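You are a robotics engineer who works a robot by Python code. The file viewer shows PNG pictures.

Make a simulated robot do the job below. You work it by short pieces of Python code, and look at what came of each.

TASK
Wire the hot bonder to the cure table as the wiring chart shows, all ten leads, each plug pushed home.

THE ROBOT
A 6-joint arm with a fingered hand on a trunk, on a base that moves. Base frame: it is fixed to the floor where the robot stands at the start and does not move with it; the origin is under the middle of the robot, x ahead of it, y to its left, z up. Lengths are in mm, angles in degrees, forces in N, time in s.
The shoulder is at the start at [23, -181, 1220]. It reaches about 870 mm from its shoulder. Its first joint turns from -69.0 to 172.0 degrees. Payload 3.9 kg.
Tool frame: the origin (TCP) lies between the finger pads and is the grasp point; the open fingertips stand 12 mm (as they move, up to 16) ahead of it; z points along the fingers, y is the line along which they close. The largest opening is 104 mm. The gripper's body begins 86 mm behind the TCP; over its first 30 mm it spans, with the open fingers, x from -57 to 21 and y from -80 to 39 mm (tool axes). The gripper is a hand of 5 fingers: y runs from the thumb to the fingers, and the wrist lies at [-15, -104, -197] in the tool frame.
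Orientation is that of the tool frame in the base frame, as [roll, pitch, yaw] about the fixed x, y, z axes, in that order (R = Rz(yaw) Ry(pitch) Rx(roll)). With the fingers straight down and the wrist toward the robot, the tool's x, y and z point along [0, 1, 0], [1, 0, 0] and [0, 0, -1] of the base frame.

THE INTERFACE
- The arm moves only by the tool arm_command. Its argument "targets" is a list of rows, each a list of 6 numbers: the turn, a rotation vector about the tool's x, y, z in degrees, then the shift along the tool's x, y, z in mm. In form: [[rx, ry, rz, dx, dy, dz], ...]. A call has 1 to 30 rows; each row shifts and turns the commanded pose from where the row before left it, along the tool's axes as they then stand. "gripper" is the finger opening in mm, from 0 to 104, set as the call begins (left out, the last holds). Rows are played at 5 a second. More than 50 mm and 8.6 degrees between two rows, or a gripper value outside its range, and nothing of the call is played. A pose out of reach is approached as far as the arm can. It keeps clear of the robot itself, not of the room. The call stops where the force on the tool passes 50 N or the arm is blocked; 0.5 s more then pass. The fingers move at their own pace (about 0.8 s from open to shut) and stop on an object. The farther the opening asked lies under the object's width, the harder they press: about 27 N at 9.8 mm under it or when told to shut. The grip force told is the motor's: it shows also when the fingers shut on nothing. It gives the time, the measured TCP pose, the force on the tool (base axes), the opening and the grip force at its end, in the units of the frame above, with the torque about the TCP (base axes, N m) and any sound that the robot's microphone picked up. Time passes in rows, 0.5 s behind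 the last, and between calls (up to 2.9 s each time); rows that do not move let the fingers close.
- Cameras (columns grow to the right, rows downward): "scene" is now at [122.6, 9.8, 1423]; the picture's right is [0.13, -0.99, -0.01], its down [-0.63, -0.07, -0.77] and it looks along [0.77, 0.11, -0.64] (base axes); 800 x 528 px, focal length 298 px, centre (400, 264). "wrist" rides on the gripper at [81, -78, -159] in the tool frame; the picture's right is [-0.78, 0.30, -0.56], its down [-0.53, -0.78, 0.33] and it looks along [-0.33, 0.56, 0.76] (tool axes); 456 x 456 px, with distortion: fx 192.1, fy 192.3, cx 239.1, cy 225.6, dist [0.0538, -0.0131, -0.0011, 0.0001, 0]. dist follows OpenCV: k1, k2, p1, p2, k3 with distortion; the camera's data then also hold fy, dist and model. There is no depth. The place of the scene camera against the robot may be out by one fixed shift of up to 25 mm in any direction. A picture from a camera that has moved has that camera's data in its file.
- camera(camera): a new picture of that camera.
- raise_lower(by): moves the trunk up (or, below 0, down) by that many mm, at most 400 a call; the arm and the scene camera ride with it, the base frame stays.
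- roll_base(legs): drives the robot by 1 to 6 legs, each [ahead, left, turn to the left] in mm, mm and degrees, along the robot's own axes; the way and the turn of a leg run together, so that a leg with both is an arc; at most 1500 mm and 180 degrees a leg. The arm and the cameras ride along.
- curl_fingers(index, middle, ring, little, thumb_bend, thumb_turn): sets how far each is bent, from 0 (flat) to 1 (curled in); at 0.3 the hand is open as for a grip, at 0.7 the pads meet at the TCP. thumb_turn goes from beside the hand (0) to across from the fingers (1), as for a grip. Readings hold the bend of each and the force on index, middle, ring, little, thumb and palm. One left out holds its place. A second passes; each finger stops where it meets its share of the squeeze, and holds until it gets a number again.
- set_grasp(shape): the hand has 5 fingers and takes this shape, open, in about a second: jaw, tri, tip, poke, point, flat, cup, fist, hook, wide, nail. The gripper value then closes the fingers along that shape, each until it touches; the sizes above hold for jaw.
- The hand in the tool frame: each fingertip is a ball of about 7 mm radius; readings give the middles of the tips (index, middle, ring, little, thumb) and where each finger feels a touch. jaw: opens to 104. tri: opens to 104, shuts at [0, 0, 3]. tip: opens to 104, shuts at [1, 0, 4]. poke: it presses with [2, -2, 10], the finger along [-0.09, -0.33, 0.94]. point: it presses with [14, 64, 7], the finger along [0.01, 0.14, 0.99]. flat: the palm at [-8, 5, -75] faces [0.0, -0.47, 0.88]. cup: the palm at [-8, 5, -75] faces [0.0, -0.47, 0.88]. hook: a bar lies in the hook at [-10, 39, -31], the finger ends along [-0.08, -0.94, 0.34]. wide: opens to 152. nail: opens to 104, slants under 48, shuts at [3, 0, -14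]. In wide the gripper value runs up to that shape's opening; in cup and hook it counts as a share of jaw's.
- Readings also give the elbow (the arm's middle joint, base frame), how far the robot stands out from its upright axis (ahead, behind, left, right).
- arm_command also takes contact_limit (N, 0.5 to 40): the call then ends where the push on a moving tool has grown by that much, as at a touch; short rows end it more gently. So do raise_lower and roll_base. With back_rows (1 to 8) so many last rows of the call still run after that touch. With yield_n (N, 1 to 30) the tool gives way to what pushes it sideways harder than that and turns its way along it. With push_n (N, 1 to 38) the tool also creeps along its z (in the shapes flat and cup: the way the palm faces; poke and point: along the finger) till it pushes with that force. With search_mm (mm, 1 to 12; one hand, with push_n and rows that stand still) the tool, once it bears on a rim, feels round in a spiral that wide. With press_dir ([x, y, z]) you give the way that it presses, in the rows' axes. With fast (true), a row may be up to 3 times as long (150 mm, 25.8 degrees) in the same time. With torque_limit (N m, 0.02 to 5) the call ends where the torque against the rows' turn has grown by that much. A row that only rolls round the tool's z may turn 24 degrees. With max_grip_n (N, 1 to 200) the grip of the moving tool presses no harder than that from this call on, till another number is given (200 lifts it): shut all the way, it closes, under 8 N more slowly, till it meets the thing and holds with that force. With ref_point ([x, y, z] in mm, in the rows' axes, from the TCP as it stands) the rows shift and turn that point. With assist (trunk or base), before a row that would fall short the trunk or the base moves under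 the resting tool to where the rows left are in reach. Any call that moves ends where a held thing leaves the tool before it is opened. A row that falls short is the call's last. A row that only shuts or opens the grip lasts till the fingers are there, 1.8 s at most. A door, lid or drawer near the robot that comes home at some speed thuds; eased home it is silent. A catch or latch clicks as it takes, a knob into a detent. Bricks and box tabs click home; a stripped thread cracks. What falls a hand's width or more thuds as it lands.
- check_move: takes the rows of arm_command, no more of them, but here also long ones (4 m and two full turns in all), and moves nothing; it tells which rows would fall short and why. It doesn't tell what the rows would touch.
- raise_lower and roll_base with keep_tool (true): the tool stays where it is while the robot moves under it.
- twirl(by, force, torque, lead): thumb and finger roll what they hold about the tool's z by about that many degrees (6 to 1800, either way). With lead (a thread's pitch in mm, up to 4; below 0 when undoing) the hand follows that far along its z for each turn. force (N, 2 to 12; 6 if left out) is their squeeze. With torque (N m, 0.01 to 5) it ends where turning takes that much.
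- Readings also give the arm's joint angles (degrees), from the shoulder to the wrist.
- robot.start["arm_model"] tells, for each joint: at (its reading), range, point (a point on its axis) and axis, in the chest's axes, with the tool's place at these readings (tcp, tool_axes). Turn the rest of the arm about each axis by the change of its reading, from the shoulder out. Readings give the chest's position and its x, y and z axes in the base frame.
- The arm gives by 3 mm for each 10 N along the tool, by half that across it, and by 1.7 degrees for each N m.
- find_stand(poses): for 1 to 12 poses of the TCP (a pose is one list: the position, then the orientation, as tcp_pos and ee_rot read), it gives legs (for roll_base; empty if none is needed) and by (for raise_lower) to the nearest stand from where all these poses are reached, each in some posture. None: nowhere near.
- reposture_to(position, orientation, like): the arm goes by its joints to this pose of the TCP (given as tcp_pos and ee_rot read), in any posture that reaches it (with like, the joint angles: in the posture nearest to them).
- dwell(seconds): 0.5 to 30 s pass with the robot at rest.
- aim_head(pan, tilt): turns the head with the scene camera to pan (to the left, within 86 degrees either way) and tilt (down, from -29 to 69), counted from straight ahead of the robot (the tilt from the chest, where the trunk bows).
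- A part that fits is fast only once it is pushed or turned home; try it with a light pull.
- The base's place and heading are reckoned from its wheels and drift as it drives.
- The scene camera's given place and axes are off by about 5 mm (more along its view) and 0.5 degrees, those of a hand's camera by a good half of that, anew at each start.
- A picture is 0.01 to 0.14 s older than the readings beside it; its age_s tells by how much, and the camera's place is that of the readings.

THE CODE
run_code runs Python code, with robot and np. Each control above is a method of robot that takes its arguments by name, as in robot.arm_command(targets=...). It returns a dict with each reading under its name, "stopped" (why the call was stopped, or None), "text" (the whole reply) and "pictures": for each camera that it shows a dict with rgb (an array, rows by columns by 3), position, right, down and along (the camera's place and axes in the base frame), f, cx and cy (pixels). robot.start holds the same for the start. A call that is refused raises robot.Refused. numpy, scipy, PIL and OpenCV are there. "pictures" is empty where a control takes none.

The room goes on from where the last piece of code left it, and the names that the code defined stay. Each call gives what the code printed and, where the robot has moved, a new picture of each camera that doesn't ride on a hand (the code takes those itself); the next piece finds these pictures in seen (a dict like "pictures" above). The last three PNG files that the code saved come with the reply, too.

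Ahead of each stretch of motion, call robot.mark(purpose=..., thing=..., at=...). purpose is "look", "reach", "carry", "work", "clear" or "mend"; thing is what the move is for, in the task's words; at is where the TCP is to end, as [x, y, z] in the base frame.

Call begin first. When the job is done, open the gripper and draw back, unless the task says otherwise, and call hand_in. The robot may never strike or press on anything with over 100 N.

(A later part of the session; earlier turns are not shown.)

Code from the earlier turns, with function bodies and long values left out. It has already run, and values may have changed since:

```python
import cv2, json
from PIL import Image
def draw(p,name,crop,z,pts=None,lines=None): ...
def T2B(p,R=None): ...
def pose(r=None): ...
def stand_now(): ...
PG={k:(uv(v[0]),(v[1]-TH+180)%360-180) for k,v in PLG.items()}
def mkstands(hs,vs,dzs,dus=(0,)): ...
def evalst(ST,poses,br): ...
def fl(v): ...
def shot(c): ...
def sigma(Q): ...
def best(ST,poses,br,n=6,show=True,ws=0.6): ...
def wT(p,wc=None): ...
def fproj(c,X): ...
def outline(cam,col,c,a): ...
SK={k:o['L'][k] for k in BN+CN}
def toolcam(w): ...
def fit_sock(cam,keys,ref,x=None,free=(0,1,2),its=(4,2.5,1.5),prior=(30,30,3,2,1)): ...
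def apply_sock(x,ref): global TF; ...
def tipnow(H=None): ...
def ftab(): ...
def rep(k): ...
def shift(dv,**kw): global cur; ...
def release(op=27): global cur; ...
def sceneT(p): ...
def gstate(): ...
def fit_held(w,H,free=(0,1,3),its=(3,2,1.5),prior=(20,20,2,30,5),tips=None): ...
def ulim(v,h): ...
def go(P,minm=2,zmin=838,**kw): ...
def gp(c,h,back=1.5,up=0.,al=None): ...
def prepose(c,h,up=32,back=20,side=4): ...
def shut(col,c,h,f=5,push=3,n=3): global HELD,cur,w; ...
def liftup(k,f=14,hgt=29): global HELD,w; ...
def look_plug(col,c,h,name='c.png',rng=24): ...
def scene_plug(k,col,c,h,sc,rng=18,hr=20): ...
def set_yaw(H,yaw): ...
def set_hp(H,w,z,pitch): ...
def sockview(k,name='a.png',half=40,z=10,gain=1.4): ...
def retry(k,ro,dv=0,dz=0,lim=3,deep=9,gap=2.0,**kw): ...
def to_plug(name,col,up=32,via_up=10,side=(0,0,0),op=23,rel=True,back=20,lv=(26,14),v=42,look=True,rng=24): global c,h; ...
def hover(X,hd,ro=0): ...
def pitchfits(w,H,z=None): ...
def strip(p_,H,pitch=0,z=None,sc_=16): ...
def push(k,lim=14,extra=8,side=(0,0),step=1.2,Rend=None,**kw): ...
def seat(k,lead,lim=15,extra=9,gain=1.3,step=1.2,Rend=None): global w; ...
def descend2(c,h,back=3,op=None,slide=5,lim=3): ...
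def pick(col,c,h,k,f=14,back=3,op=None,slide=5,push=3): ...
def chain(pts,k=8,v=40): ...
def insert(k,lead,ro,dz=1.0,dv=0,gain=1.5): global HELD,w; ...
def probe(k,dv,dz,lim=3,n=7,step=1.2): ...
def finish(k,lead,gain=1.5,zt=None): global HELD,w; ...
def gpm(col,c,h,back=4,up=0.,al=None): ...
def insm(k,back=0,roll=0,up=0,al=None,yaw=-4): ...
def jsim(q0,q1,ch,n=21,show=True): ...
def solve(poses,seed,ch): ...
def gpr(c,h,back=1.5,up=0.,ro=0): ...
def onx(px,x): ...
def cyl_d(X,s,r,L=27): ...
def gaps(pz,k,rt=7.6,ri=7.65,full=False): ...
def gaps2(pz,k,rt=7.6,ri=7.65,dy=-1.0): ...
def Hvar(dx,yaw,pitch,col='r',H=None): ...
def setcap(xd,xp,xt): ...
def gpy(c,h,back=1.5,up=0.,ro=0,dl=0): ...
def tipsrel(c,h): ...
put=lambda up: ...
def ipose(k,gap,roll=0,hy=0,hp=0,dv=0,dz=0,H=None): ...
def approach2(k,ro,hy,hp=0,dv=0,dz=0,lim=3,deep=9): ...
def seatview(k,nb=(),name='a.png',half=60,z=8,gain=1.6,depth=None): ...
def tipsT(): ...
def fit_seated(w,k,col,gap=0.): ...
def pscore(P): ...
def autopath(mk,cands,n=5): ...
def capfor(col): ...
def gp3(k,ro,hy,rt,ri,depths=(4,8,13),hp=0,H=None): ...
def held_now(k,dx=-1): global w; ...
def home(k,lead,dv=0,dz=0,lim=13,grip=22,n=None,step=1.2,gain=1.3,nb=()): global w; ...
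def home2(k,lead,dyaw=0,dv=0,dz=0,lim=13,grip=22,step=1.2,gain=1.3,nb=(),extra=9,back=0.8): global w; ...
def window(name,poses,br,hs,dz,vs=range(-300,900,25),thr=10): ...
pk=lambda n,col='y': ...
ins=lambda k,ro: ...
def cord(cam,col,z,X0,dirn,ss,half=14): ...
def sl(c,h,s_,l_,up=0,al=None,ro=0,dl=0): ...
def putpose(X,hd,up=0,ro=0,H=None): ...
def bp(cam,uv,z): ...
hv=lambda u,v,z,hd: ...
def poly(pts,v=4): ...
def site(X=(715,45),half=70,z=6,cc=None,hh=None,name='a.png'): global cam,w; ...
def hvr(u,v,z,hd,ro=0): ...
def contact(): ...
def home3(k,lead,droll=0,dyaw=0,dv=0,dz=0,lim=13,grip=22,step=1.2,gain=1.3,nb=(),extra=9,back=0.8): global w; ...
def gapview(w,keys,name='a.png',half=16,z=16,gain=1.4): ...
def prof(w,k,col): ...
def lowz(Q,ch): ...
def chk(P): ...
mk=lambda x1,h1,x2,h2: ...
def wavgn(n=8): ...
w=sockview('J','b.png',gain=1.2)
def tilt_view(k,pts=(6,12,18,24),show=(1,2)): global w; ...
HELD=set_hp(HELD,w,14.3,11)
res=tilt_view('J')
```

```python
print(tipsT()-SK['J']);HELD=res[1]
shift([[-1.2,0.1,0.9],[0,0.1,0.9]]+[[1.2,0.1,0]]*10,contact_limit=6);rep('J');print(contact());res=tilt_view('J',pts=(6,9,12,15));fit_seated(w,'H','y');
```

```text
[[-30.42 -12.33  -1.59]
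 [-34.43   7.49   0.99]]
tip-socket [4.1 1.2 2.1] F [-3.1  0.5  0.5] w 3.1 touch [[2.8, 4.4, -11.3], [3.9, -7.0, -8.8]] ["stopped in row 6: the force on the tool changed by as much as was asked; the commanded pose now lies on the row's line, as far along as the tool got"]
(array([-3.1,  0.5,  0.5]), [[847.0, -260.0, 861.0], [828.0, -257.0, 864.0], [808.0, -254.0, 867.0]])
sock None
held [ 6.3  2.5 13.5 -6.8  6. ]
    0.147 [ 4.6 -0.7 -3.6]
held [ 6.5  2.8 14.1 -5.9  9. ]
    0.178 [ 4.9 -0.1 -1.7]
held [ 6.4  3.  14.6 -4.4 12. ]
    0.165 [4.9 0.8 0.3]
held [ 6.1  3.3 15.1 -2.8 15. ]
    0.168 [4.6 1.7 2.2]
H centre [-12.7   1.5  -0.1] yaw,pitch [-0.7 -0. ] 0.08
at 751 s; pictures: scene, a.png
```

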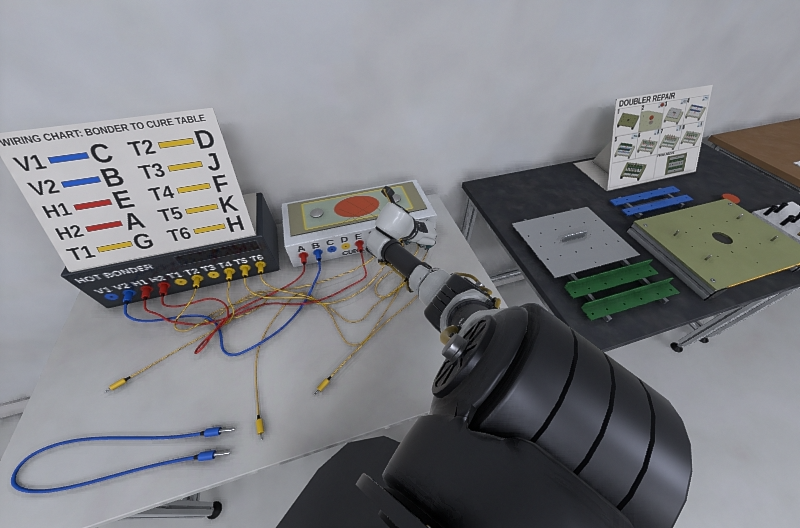

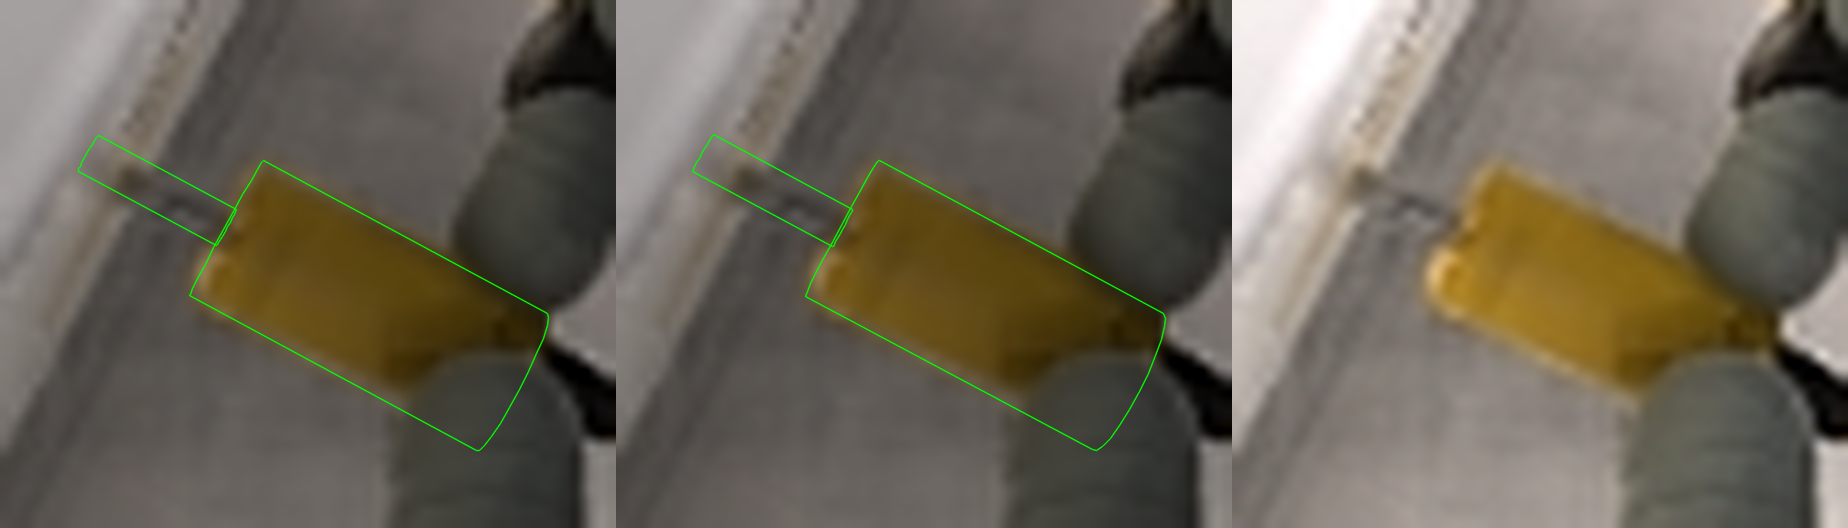

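```python
HELD=set_hp(res[2],w,11.8,17.5);print((tipnow()-SK['J']).round(1))
shift([[-0.8,0.2,1.2],[-0.2,0.2,1.2],[0,0.2,1.1],[0,0.1,1.0]]);print(ftab().round(1));gstate()
def tilt_view2(k,zp,pts,show=(0,1)):
    global w
    w=wavgn();res=[]
    for pt in pts:
        H=set_hp(HELD,w,zp+7.5*np.sin(np.radians(pt)),pt);print('   ',round(fit_held(w,H,its=(2,1.5))[2],3),(tipnow(H)-SK[k]).round(1));res.append(H)
    m=fproj(toolcam(w),HELD['c'][None]+5*HELD['a'])[0].astype(int);crop=(m[0]-28,m[1]-24,m[0]+28,m[1]+24)
    Image.fromarray(np.hstack([draw(toolcam(w),None,crop,11,None,outline(toolcam(w),'y',res[i]['c'],res[i]['a'])) for i in show]+[cv2.resize(np.clip(w['rgb'][crop[1]:crop[3],crop[0]:crop[2]]*1.5,0,255).astype(np.uint8),None,fx=11,fy=11,interpolation=cv2.INTER_LANCZOS4)])).save('a.png');return res
res=tilt_view2('J',9.5,(7,10,13));fit_seated(w,'H','y');
```

```text
held [ 6.4  1.7 11.8 -1.1 17.5]
[4.3 0.9 0.1]
[-1.4  0.4 -2.4]
t 752.5 z 856.5 w 3.0 grip 15.7 [15.3, 0.0, 0.1, 0.0, 15.7, 0.1] tips [4.1, 8.2, -12.5] [1.9, -11.9, -15.1] touch [[3.6, 4.2, -10.1], None, None, None, [4.5, -6.5, -8.7]] F [-1.4  0.4 -2.4] None
held [ 7.   1.3 10.4 -2.5  7. ]
    0.118 [ 3.5 -0.7  0.4]
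held [ 7.   1.5 10.8 -1.  10. ]
    0.116 [3.5 0.1 2.2]
held [ 6.7  1.7 11.2  0.2 13. ]
    0.14 [3.2 0.8 4.1]
H centre [-14.    0.    0.1] yaw,pitch [-0.7 -0. ] 0.08
at 752 s; pictures: scene, a.png
```

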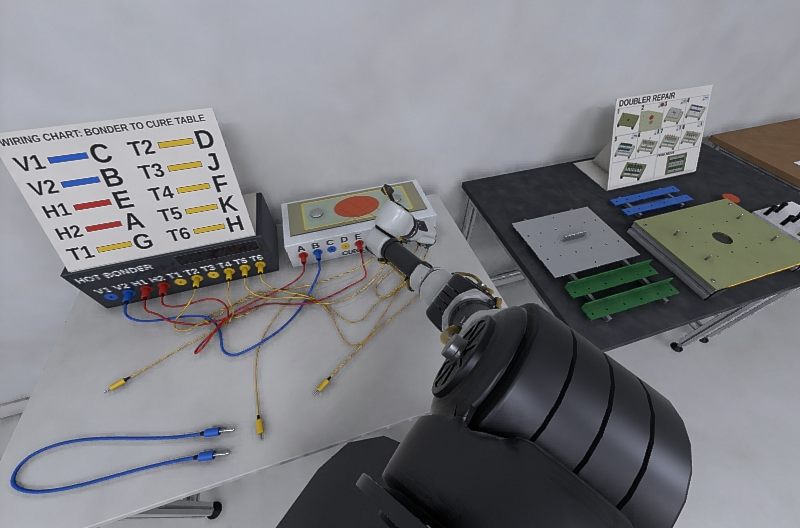

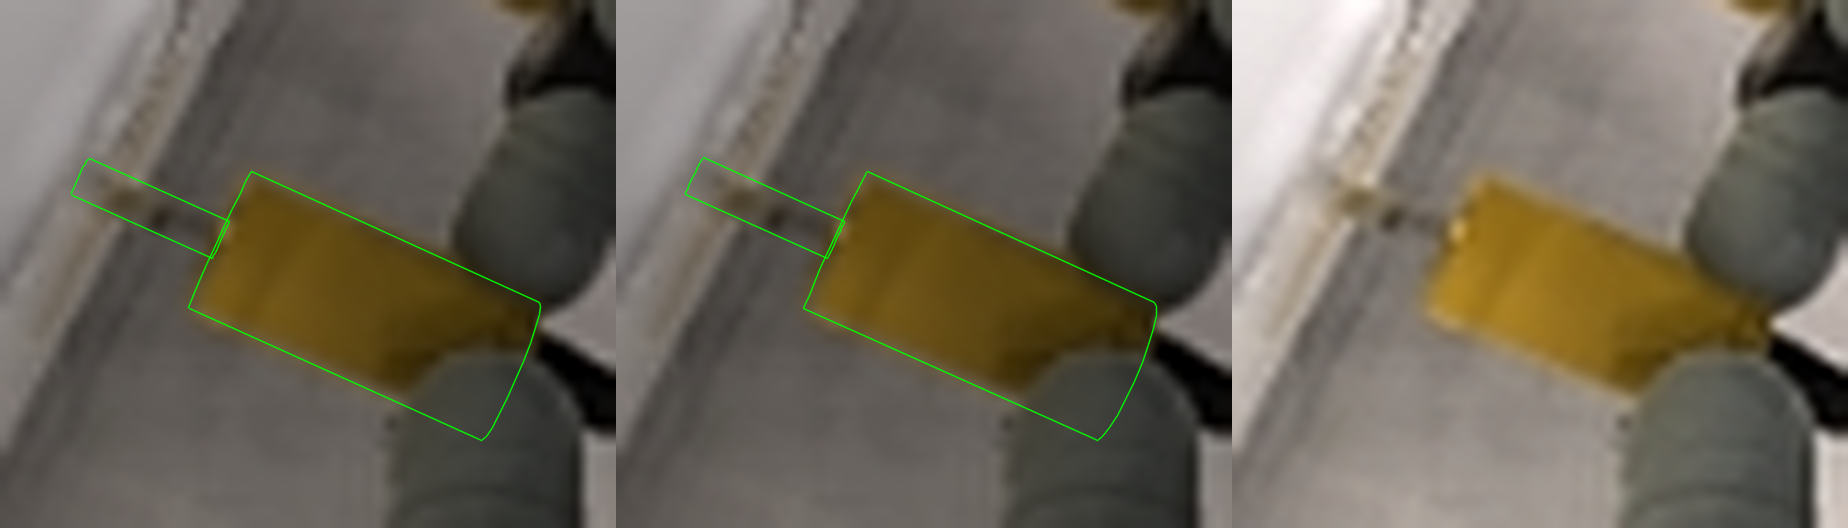

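```python
HELD=set_hp(res[0],w,10.0,8.5)
shift([[0.4,0.1,-0.7]]+[[1.2,0.12,0]]*13,contact_limit=8);rep('J');print(contact());res=tilt_view2('J',9.2,(7,10,13));fit_seated(w,'H','y');
```

```text
held [ 7.2  1.1 10.  -1.8  8.5]
tip-socket [10.8 -0.  -0.7] F [-4.6 -0.6 -2.1] w 3.1 touch [[3.3, 3.9, -10.3], [1.7, -6.7, -9.0]] ["stopped in row 10: the force on the tool changed by as much as was asked; the commanded pose now lies on the row's line, as far along as the tool got"]
(array([-4.6, -0.6, -2.1]), [[849.0, -252.0, 869.0], [831.0, -255.0, 861.0], [813.0, -257.0, 853.0]])
held [ 6.4  1.1 10.1 -4.1  7. ]
    0.141 [ 8.9 -1.  -0.4]
held [ 6.4  1.3 10.5 -2.5 10. ]
    0.132 [ 9.  -0.1  1.4]
held [ 6.1  1.5 10.9 -1.3 13. ]
    0.153 [8.7 0.6 3.2]
H centre [-13.    0.1  -0.1] yaw,pitch [-0.3 -0. ] 0.07
at 755 s; pictures: scene, a.png
```

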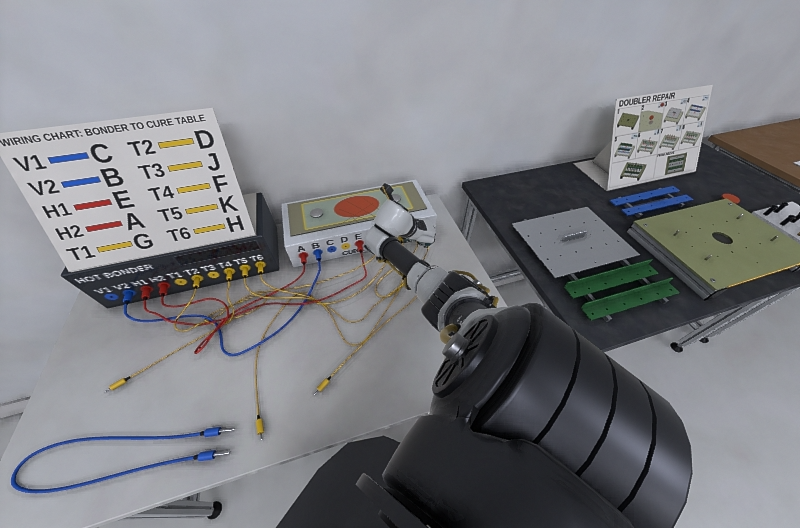

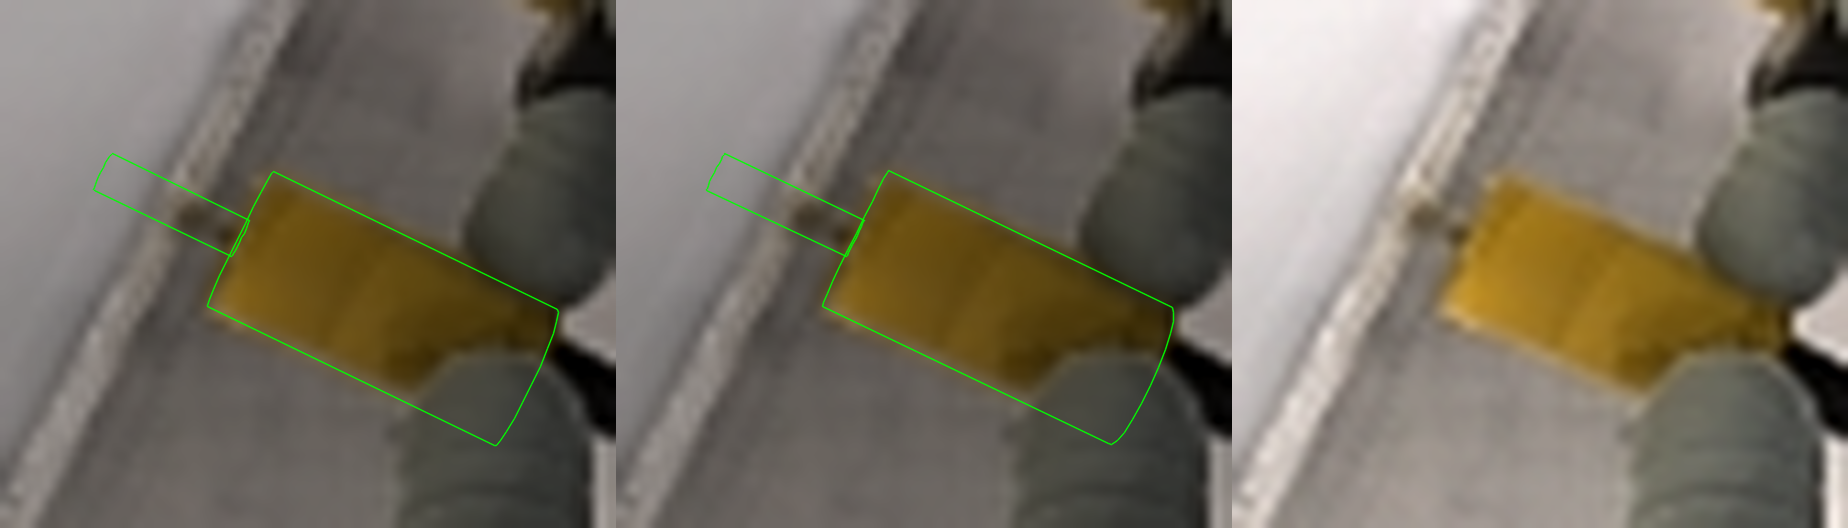

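```python
HELD=res[0]
print(home3('J','yd',droll=0,dyaw=-1.5,dv=0.6,dz=-1.1,lim=13,grip=20,nb=[('H','y'),('K','y')],back=1.2));gstate()
```

```text
STOP stopped in row 14: the force on the tool changed by as much as was asked; the commanded pose now lies on the row's line, as far along as the tool got
tip-socket [14.2  0.3 -1. ] F [-6.7  1.3  0. ] w 3.6 touch [[3.5, 4.2, -9.5], [1.1, -7.6, -8.8]] ['heard: snap', "stopped in row 14: the force on the tool changed by as much as was asked; the commanded pose now lies on the row's line, as far along as the tool got"]
contact (array([-6.7,  1.3,  0. ]), [[857.0, -254.0, 869.0], [837.0, -250.0, 869.0], [817.0, -246.0, 869.0]])
pull: from 6.7 to 4.3 moved -2.4 of 5.7
tip-socket [11.7  1.5 -1. ] F [ 4.3 -1.5 -3.3] w 2.6 touch [[6.1, 3.6, -8.5], [3.7, -7.0, -8.6]] []
holds True
True
t 759.6 z 856.1 w 2.6 grip 20.1 [16.9, 0.0, 0.0, 0.0, 15.9, 0.0] tips [4.1, 8.2, -12.5] [5.1, -12.3, -14.6] touch [[6.1, 3.6, -8.5], None, None, None, [3.7, -7.0, -8.6]] F [ 4.3 -1.5 -3.3] None
at 760 s; pictures: scene, a.png
```

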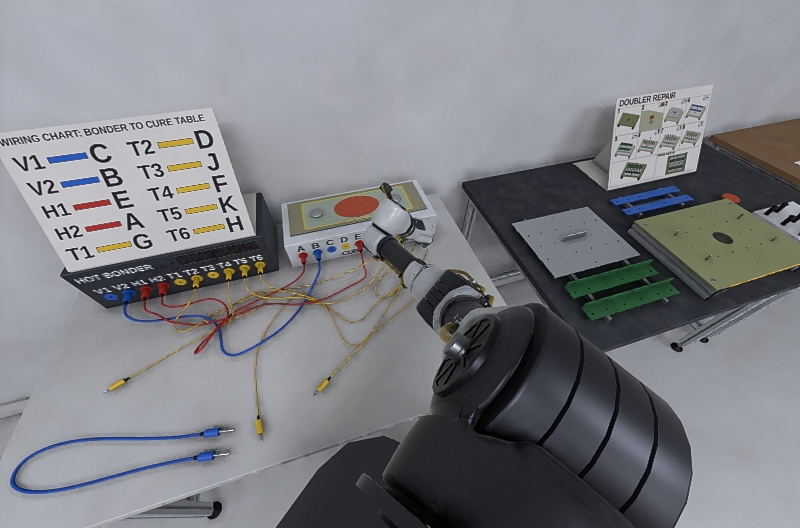

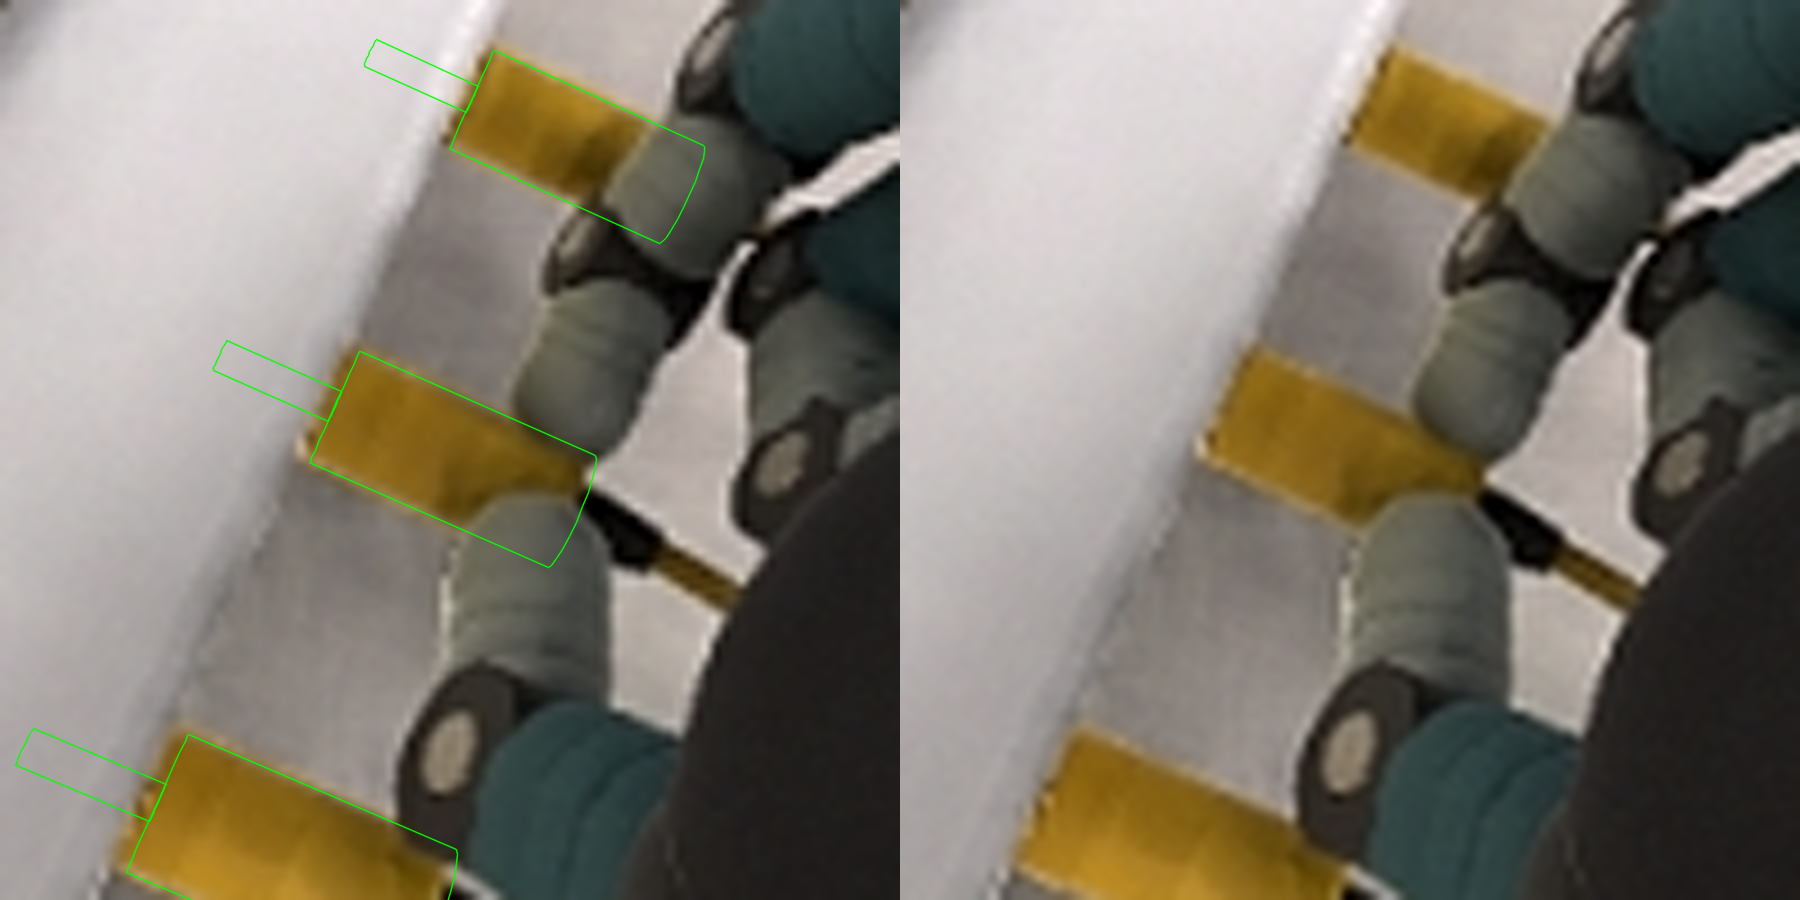

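```python
release(16)
sc=sceneT(shot('scene'));PG['yd1']=scene_plug('yd1','y',*PG['yd1'],sc);c,h=PG['yd1']
a=pose()
mk=lambda x2,h2,z: chain([a,(a[0]+[-8,0,12],a[1]),(a[0]+[-25,0,34],a[1]),hv(730,-150,z,25),hv(*x2,z,h2),prepose(c,h,30,24)],k=6)
P=autopath(mk,[(x2,h2,z) for x2 in ((610,-20),(620,10)) for h2 in (75,90) for z in (80,90)],n=3);print(chk(P))
robot.mark(purpose='reach',thing='other plug of the T3-J lead',at=fl(T2B(gp(c,h,10)[0])))
if go(P,gripper=19): c,h=look_plug('y',c,h,rng=14)
```

```text
yd1 [483.3  87.5 826.8] 124.5 0.16 0.97
((610, -20), 75, 80) 19 [36.0, 43.0, 23.0, 129.0, 32.0, 46.0] sg 70 cl 59 err 0.0 step 15
((610, -20), 75, 90) 19 [36.0, 43.0, 23.0, 129.0, 32.0, 46.0] sg 70 cl 59 err 0.0 step 16
((610, -20), 90, 80) 19 [35.0, 43.0, 24.0, 129.0, 32.0, 46.0] sg 70 cl 59 err 0.0 step 15
(True, 'every row is in reach\nfingertips at the last pose, as now bent (base frame): [[470.0, 179.0, 857.0], [478.0, 147.0, 883.0], [489.0, 133.0, 882.0], [498.0, 123.0')
{'n': 19, 'err': np.float64(0.0), 'margin': [36.0, 43.0, 23.0, 129.0, 32.0, 46.0], 'clear': 59, 'sigma': 70, 'step': 15, 'zmin': 843, 'qend': [-27.0, 20.0, 120.0, 35.0, -49.0, 16.0]}
plug [485.6  87.3 826.8] 125.3 res 0.21 frac 0.99 moved [ 2.3 -0.2]
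at 767 s; pictures: scene, c.png
```

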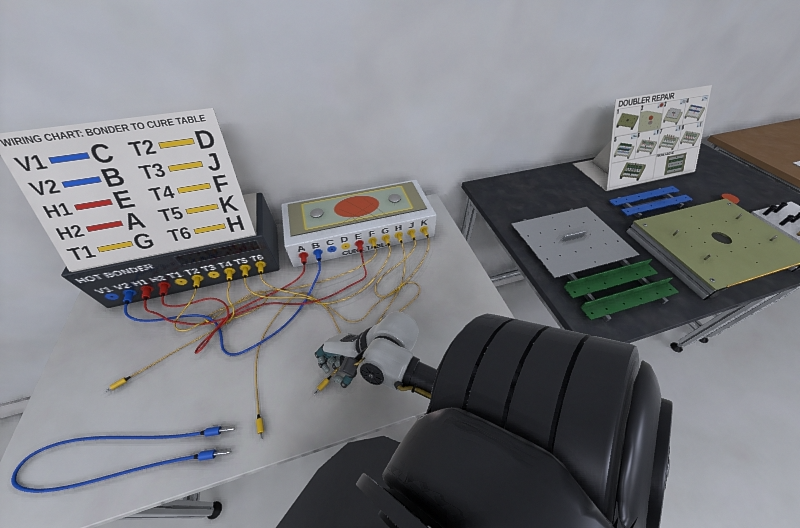

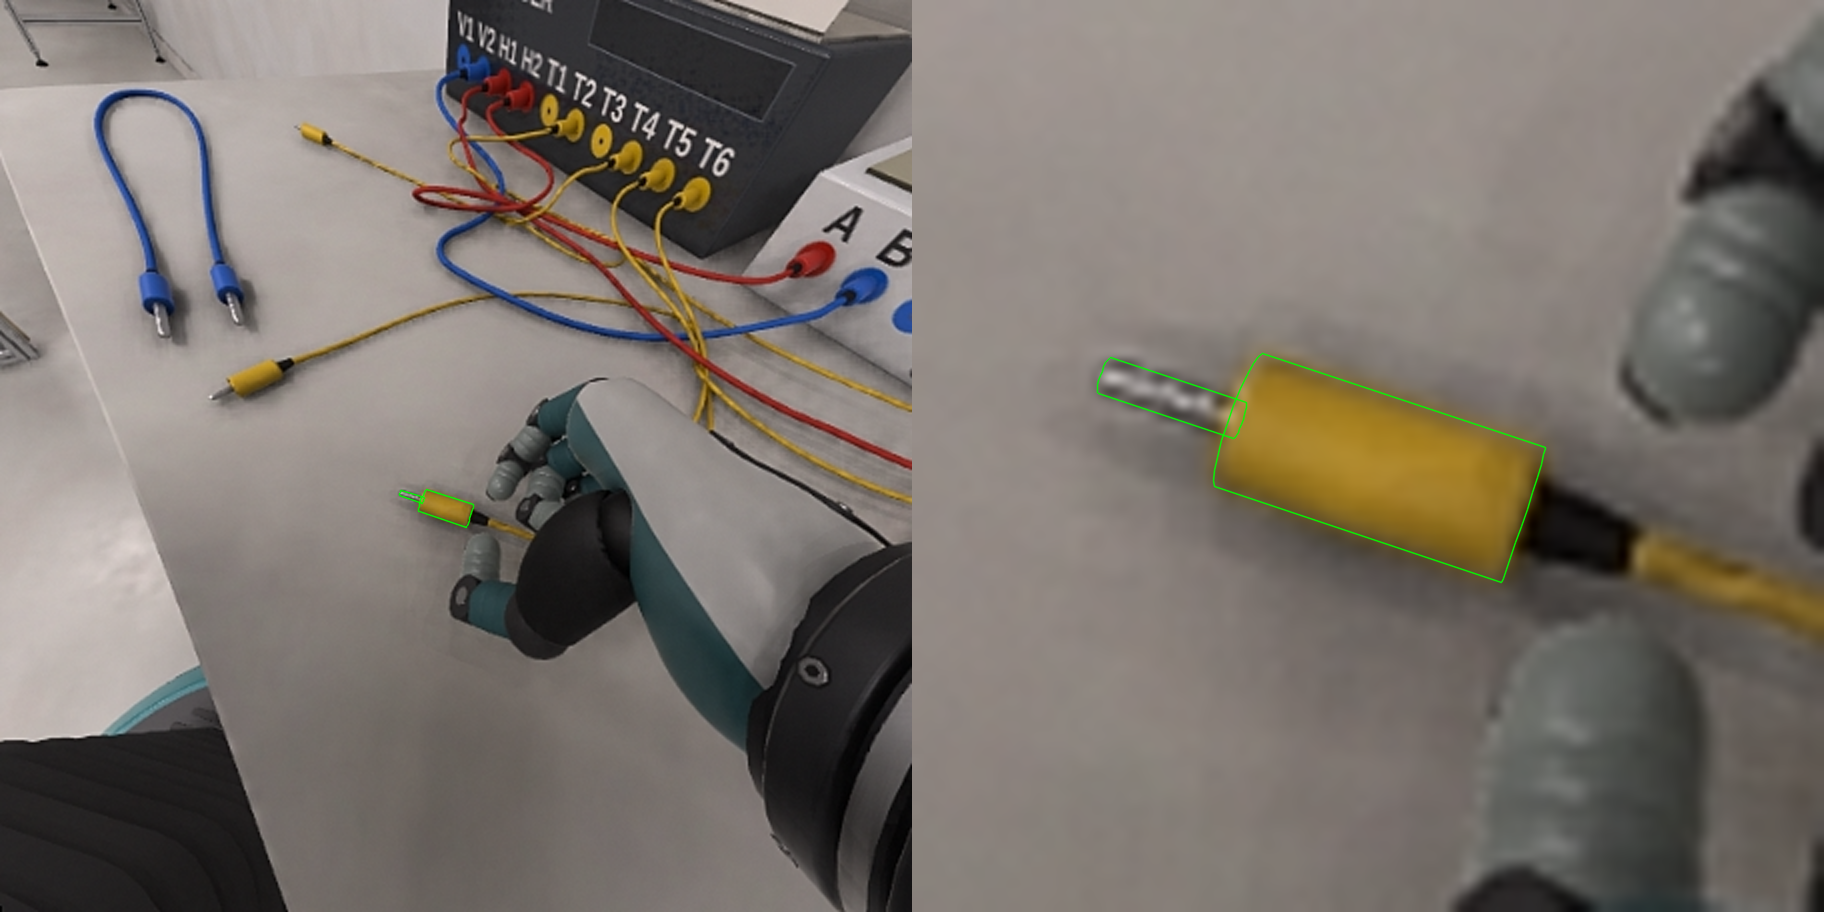

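```python
descend2(c,h,back=8.5);c,h=look_plug('y',c,h,rng=3);tipsrel(c,h);gstate()
PG['ya2']=scene_plug('ya2','y',*PG['ya2'],sc);PG['yc1']=scene_plug('yc1','y',*PG['yc1'],sc)
ST=mkstands([30,35,40,45],range(380,680,20),[120])
r_=best(ST,ins('T3',2)+ins('T1',2)+pk('yc1')+pk('ya2'),'N',n=5)
```

```text
STOP stopped in row 10: the force on the tool changed by as much as was asked; the commanded pose now lies on the row's line, as far along as the tool got
down: err (array([0.5, 1.5, 1.9]), array([ 0.1,  0.3, -0.2])) tips z [828.8 829.6] [None, None, None, None, [-2.1, -20.0, -7.1]] [-0.3 -0.7  1.5]
plug [487.3  88.3 826.8] 123.6 res 0.22 frac 1.0 moved [1.8 1. ]
tips z [7.3 8. ] l [-16.8  19.2] s [-6.9 -7.5]
t 769.7 z 814.1 w 18.8 grip 0.1 [0.1, 0.0, 0.0, 0.1, 1.2, 0.1] tips [2.7, 17.3, -14.1] [3.4, -18.7, -14.5] touch [None, None, None, None, [-2.1, -20.0, -7.1]] F [-0.3 -0.7  1.5] stopped in row 10: the force on the tool changed by as much as was asked; the commanded pose now lies on the row's line, as far along as the tool got
ya2 [627.5 531.8 826.8] 111.0 0.19 1.0
yc1 [439.4 226.5 826.8] 186.0 0.29 0.98
[97.0, 640.0, 40.0, 120.0] m [15, 36, 16, 35, 31, 18, 39, 33] cl [15, 49, 15, 49, 41, 71, 41, 71] sg [42, 69, 46, 74, 35, 35, 34, 31] [[26, 36, 35, -12, -63, 132], [11, 38, 56, -6, -73, 136], [31, 28, 36, -20, -69, 136], [18, 29, 55, -15, -78, 137], [-35, 64, 54, 125, -83, -106], [-48, 73, 61, 139, -78, -108], [-27, 49, 96, 63, -22, 21], [-33, 55, 101, 57, -19, 33]]
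[100.0, 620.0, 40.0, 120.0] m [18, 35, 16, 35, 26, 14, 41, 36] cl [15, 49, 15, 49, 41, 71, 41, 71] sg [47, 72, 48, 75, 39, 34, 39, 39] [[25, 34, 38, -13, -66, 133], [11, 36, 58, -8, -75, 137], [31, 26, 36, -21, -70, 136], [19, 27, 56, -17, -79, 137], [-40, 66, 61, 128, -78, -103], [-52, 75, 67, 142, -73, -107], [-25, 46, 97, 57, -25, 24], [-30, 51, 102, 52, -23, 35]]
[96.0, 660.0, 40.0, 120.0] m [12, 35, 15, 35, 26, 23, 36, 30] cl [15, 49, 15, 49, 41, 71, 41, 71] sg [37, 67, 45, 73, 29, 33, 28, 24] [[26, 37, 32, -11, -60, 131], [10, 39, 55, -4, -71, 136], [30, 30, 35, -18, -67, 135], [17, 31, 55, -13, -77, 136], [-30, 62, 46, 121, -89, -109], [-43, 70, 55, 134, -83, -109], [-30, 53, 95, 70, -19, 17], [-36, 59, 100, 63, -15, 30]]
[105.0, 600.0, 40.0, 120.0] m [21, 35, 17, 34, 23, 11, 43, 39] cl [15, 49, 15, 49, 41, 71, 41, 71] sg [53, 75, 50, 76, 41, 33, 45, 46] [[25, 32, 41, -14, -68, 134], [12, 34, 59, -10, -77, 137], [31, 25, 37, -23, -72, 137], [20, 25, 56, -20, -81, 138], [-43, 68, 67, 131, -74, -101], [-55, 78, 72, 146, -68, -106], [-23, 42, 98, 52, -28, 26], [-27, 47, 103, 48, -27, 35]]
[122.0, 540.0, 35.0, 120.0] m [21, 35, 11, 30, 27, 17, 46, 40] cl [15, 49, 15, 49, 41, 71, 41, 71] sg [57, 81, 43, 74, 46, 32, 69, 73] [[31, 22, 41, -25, -72, 135], [20, 22, 58, -23, -80, 135], [39, 14, 31, -34, -73, 140], [28, 13, 50, -31, -81, 138], [-39, 67, 84, 121, -68, -86], [-49, 79, 88, 135, -61, -91], [-11, 25, 98, 40, -43, 20], [-13, 28, 104, 39, -46, 26]]
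at 770 s; pictures: scene, c.png
```

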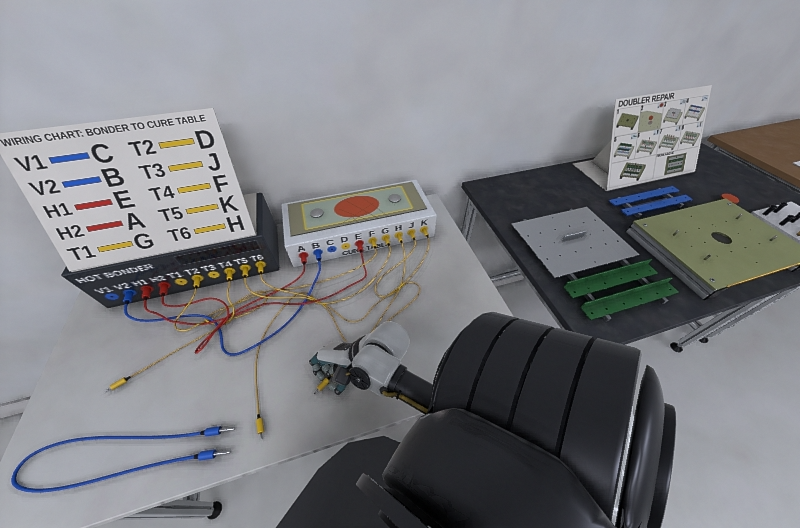

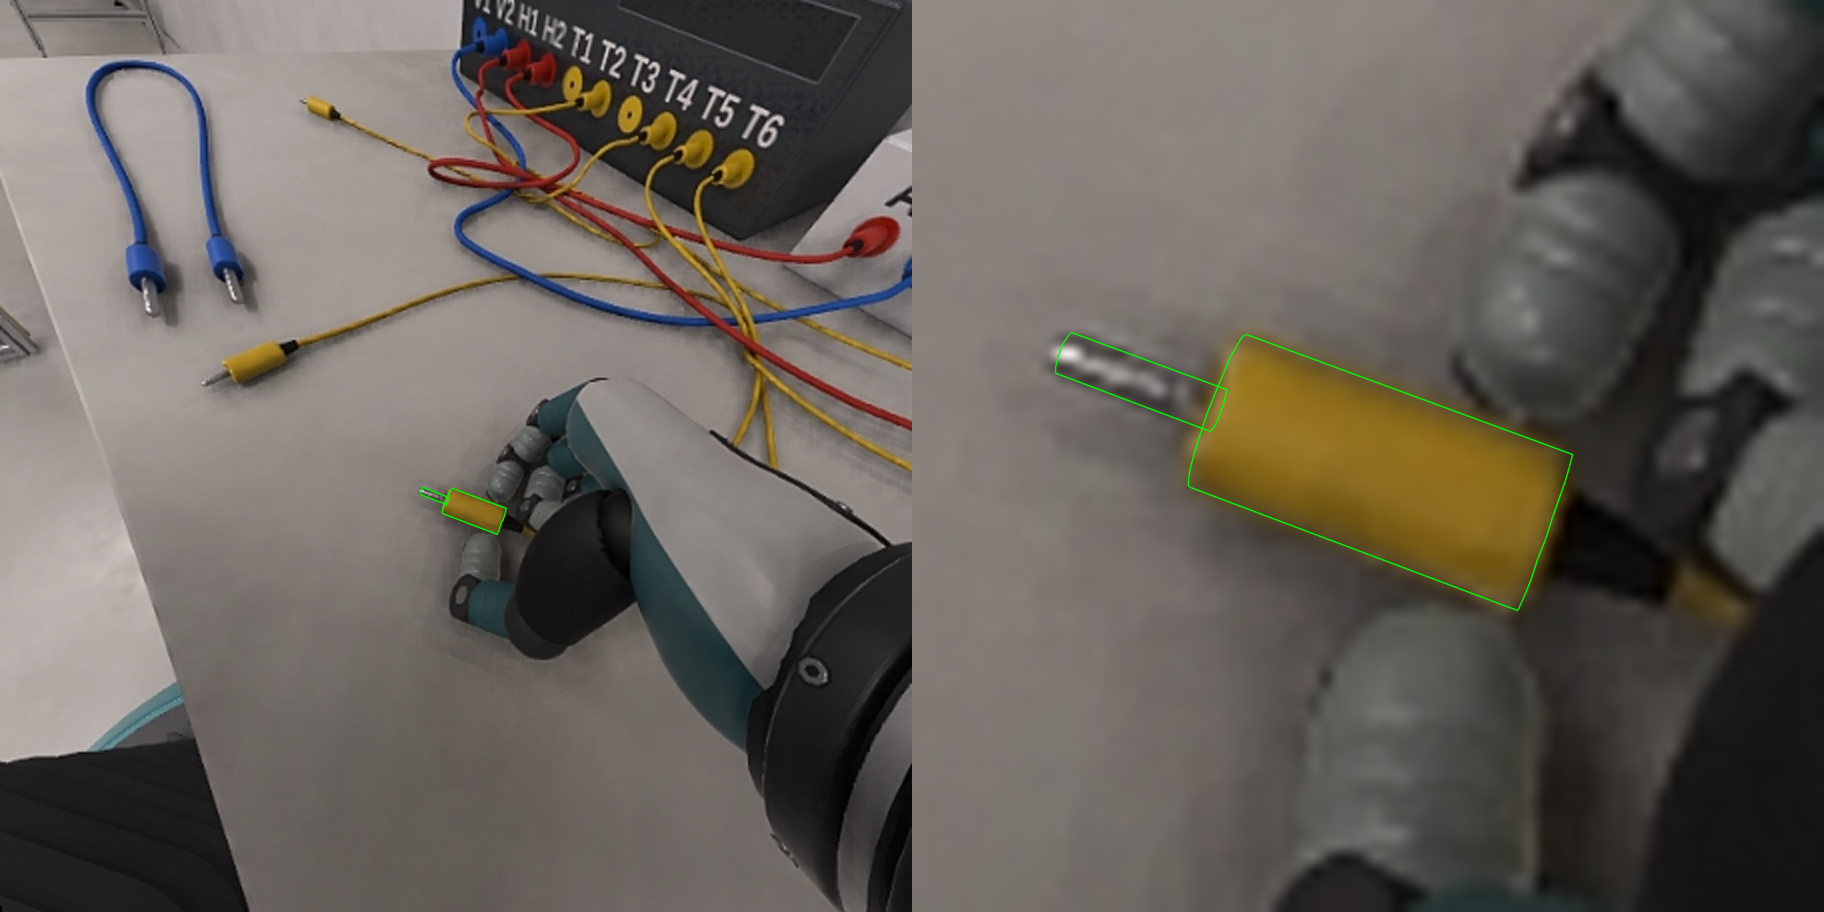

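```python
shut('y',c,h);liftup('T3',16)
s0=stand_now();STB=(ulim(555,38)-3,555,38,120);print(STB)
r_=best([STB],ins('T3',2)+ins('T1',2)+pk('yc1')+pk('ya2'),'N',n=1)
path=[(s0[0]+(STB[0]-s0[0])*f-10*np.sin(np.pi*f),s0[1]+(STB[1]-s0[1])*f,38,120) for f in np.linspace(0,1,6)]
for X in [(600,130,45,90),(640,150,50,80),(660,170,50,70),(680,170,50,60),(640,200,50,90),(600,200,45,100)]:
    M,QQ,CL=evalst(path,[hv(*X)],'N');print(X,M[:,0].round(),sigma(QQ[:,0]).round(),'j2',QQ[:,0,1].round(),'j6',QQ[:,0,5].round())
```

```text
t 771.8 z 815.0 w 7.1 grip 4.8 [6.6, 0.1, 0.0, 0.0, 5.2, 0.0] tips [3.7, 9.1, -14.7] [2.5, -13.2, -14.6] touch [[1.5, 6.6, -12.9], None, None, None, [2.9, -8.4, -15.0]] F [-0.5  0.   3.2] None
expected [ 2.8 -0.8 11.8 -1.5 -0.2]
held [ 3.3  1.6 11.8  1.4 -0.2] 0.15 | pitch free [ 3.3  1.6 11.8  1.  -1.1] 0.14 | contacts mid [-4.6  0.9 13.3]
t 773.0 z 841.4 w 7.6 grip 7.3 [6.8, 0.0, 0.0, 0.0, 6.8, 0.0] tips [3.7, 9.1, -14.7] [3.4, -12.9, -15.8] touch [[3.3, 4.9, -14.0], None, None, None, [2.4, -7.5, -15.2]] F [-0.2  0.4 -0.1] None
held [ 2.9  1.3 11.8  1.2 -0.2] 0.13 | pitch free [ 2.9  1.3 11.8  0.6 -1.5] 0.12 | contacts mid [-4.3  1.3 14.2]
(np.float64(116.19459464159894), 555, 38, 120)
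[116.0, 555.0, 38.0, 120.0] m [23, 35, 15, 33, 22, 10, 45, 39] cl [15, 49, 15, 49, 41, 71, 41, 71] sg [59, 81, 49, 77, 44, 29, 61, 65] [[27, 26, 43, -20, -72, 135], [16, 27, 60, -17, -80, 136], [35, 18, 35, -29, -74, 139], [24, 18, 54, -27, -82, 138], [-44, 69, 79, 128, -67, -93], [-56, 82, 83, 145, -60, -100], [-16, 32, 99, 43, -38, 25], [-18, 35, 105, 41, -39, 31]]
(600, 130, 45, 90) [ 24.  34.  28. -99. -99.  -4.] [88. 87. 51.  0.  0. 29.] j2 [ 1. 20. 43.  0.  0. 79.] j6 [ 49.  60.  85.   0.   0. -88.]
(640, 150, 50, 80) [ 21.  38.  38.  19. -99.  -7.] [83. 87. 72. 15.  0. 20.] j2 [-2. 15. 36. 59.  0. 84.] j6 [ 62.  68.  84. 137.   0. -92.]
(660, 170, 50, 70) [ 17.  31.  41.  30.   4. -99.] [78. 84. 82. 49. 18.  0.] j2 [-6.  8. 27. 49. 78.  0.] j6 [  75.   76.   87.  114. -151.    0.]
(680, 170, 50, 60) [17. 29. 44. 36. 12. -8.] [78. 84. 85. 67. 24.  9.] j2 [-6.  6. 23. 44. 65. 86.] j6 [  88.   87.   94.  113.  160. -117.]
(640, 200, 50, 90) [ 18.  34.  38.  28. -99.  -5.] [85. 89. 80. 37.  0. 16.] j2 [-5. 11. 31. 52.  0. 86.] j6 [ 49.  52.  63.  88.   0. -95.]
(600, 200, 45, 100) [ 18.  35.  34. -99.  -5.  -7.] [90. 88. 74.  0.  9. 20.] j2 [-5. 12. 33.  0. 90. 85.] j6 [  36.   41.   53.    0. -115.  -97.]
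at 773 s; pictures: scene, b.png, a.png
```

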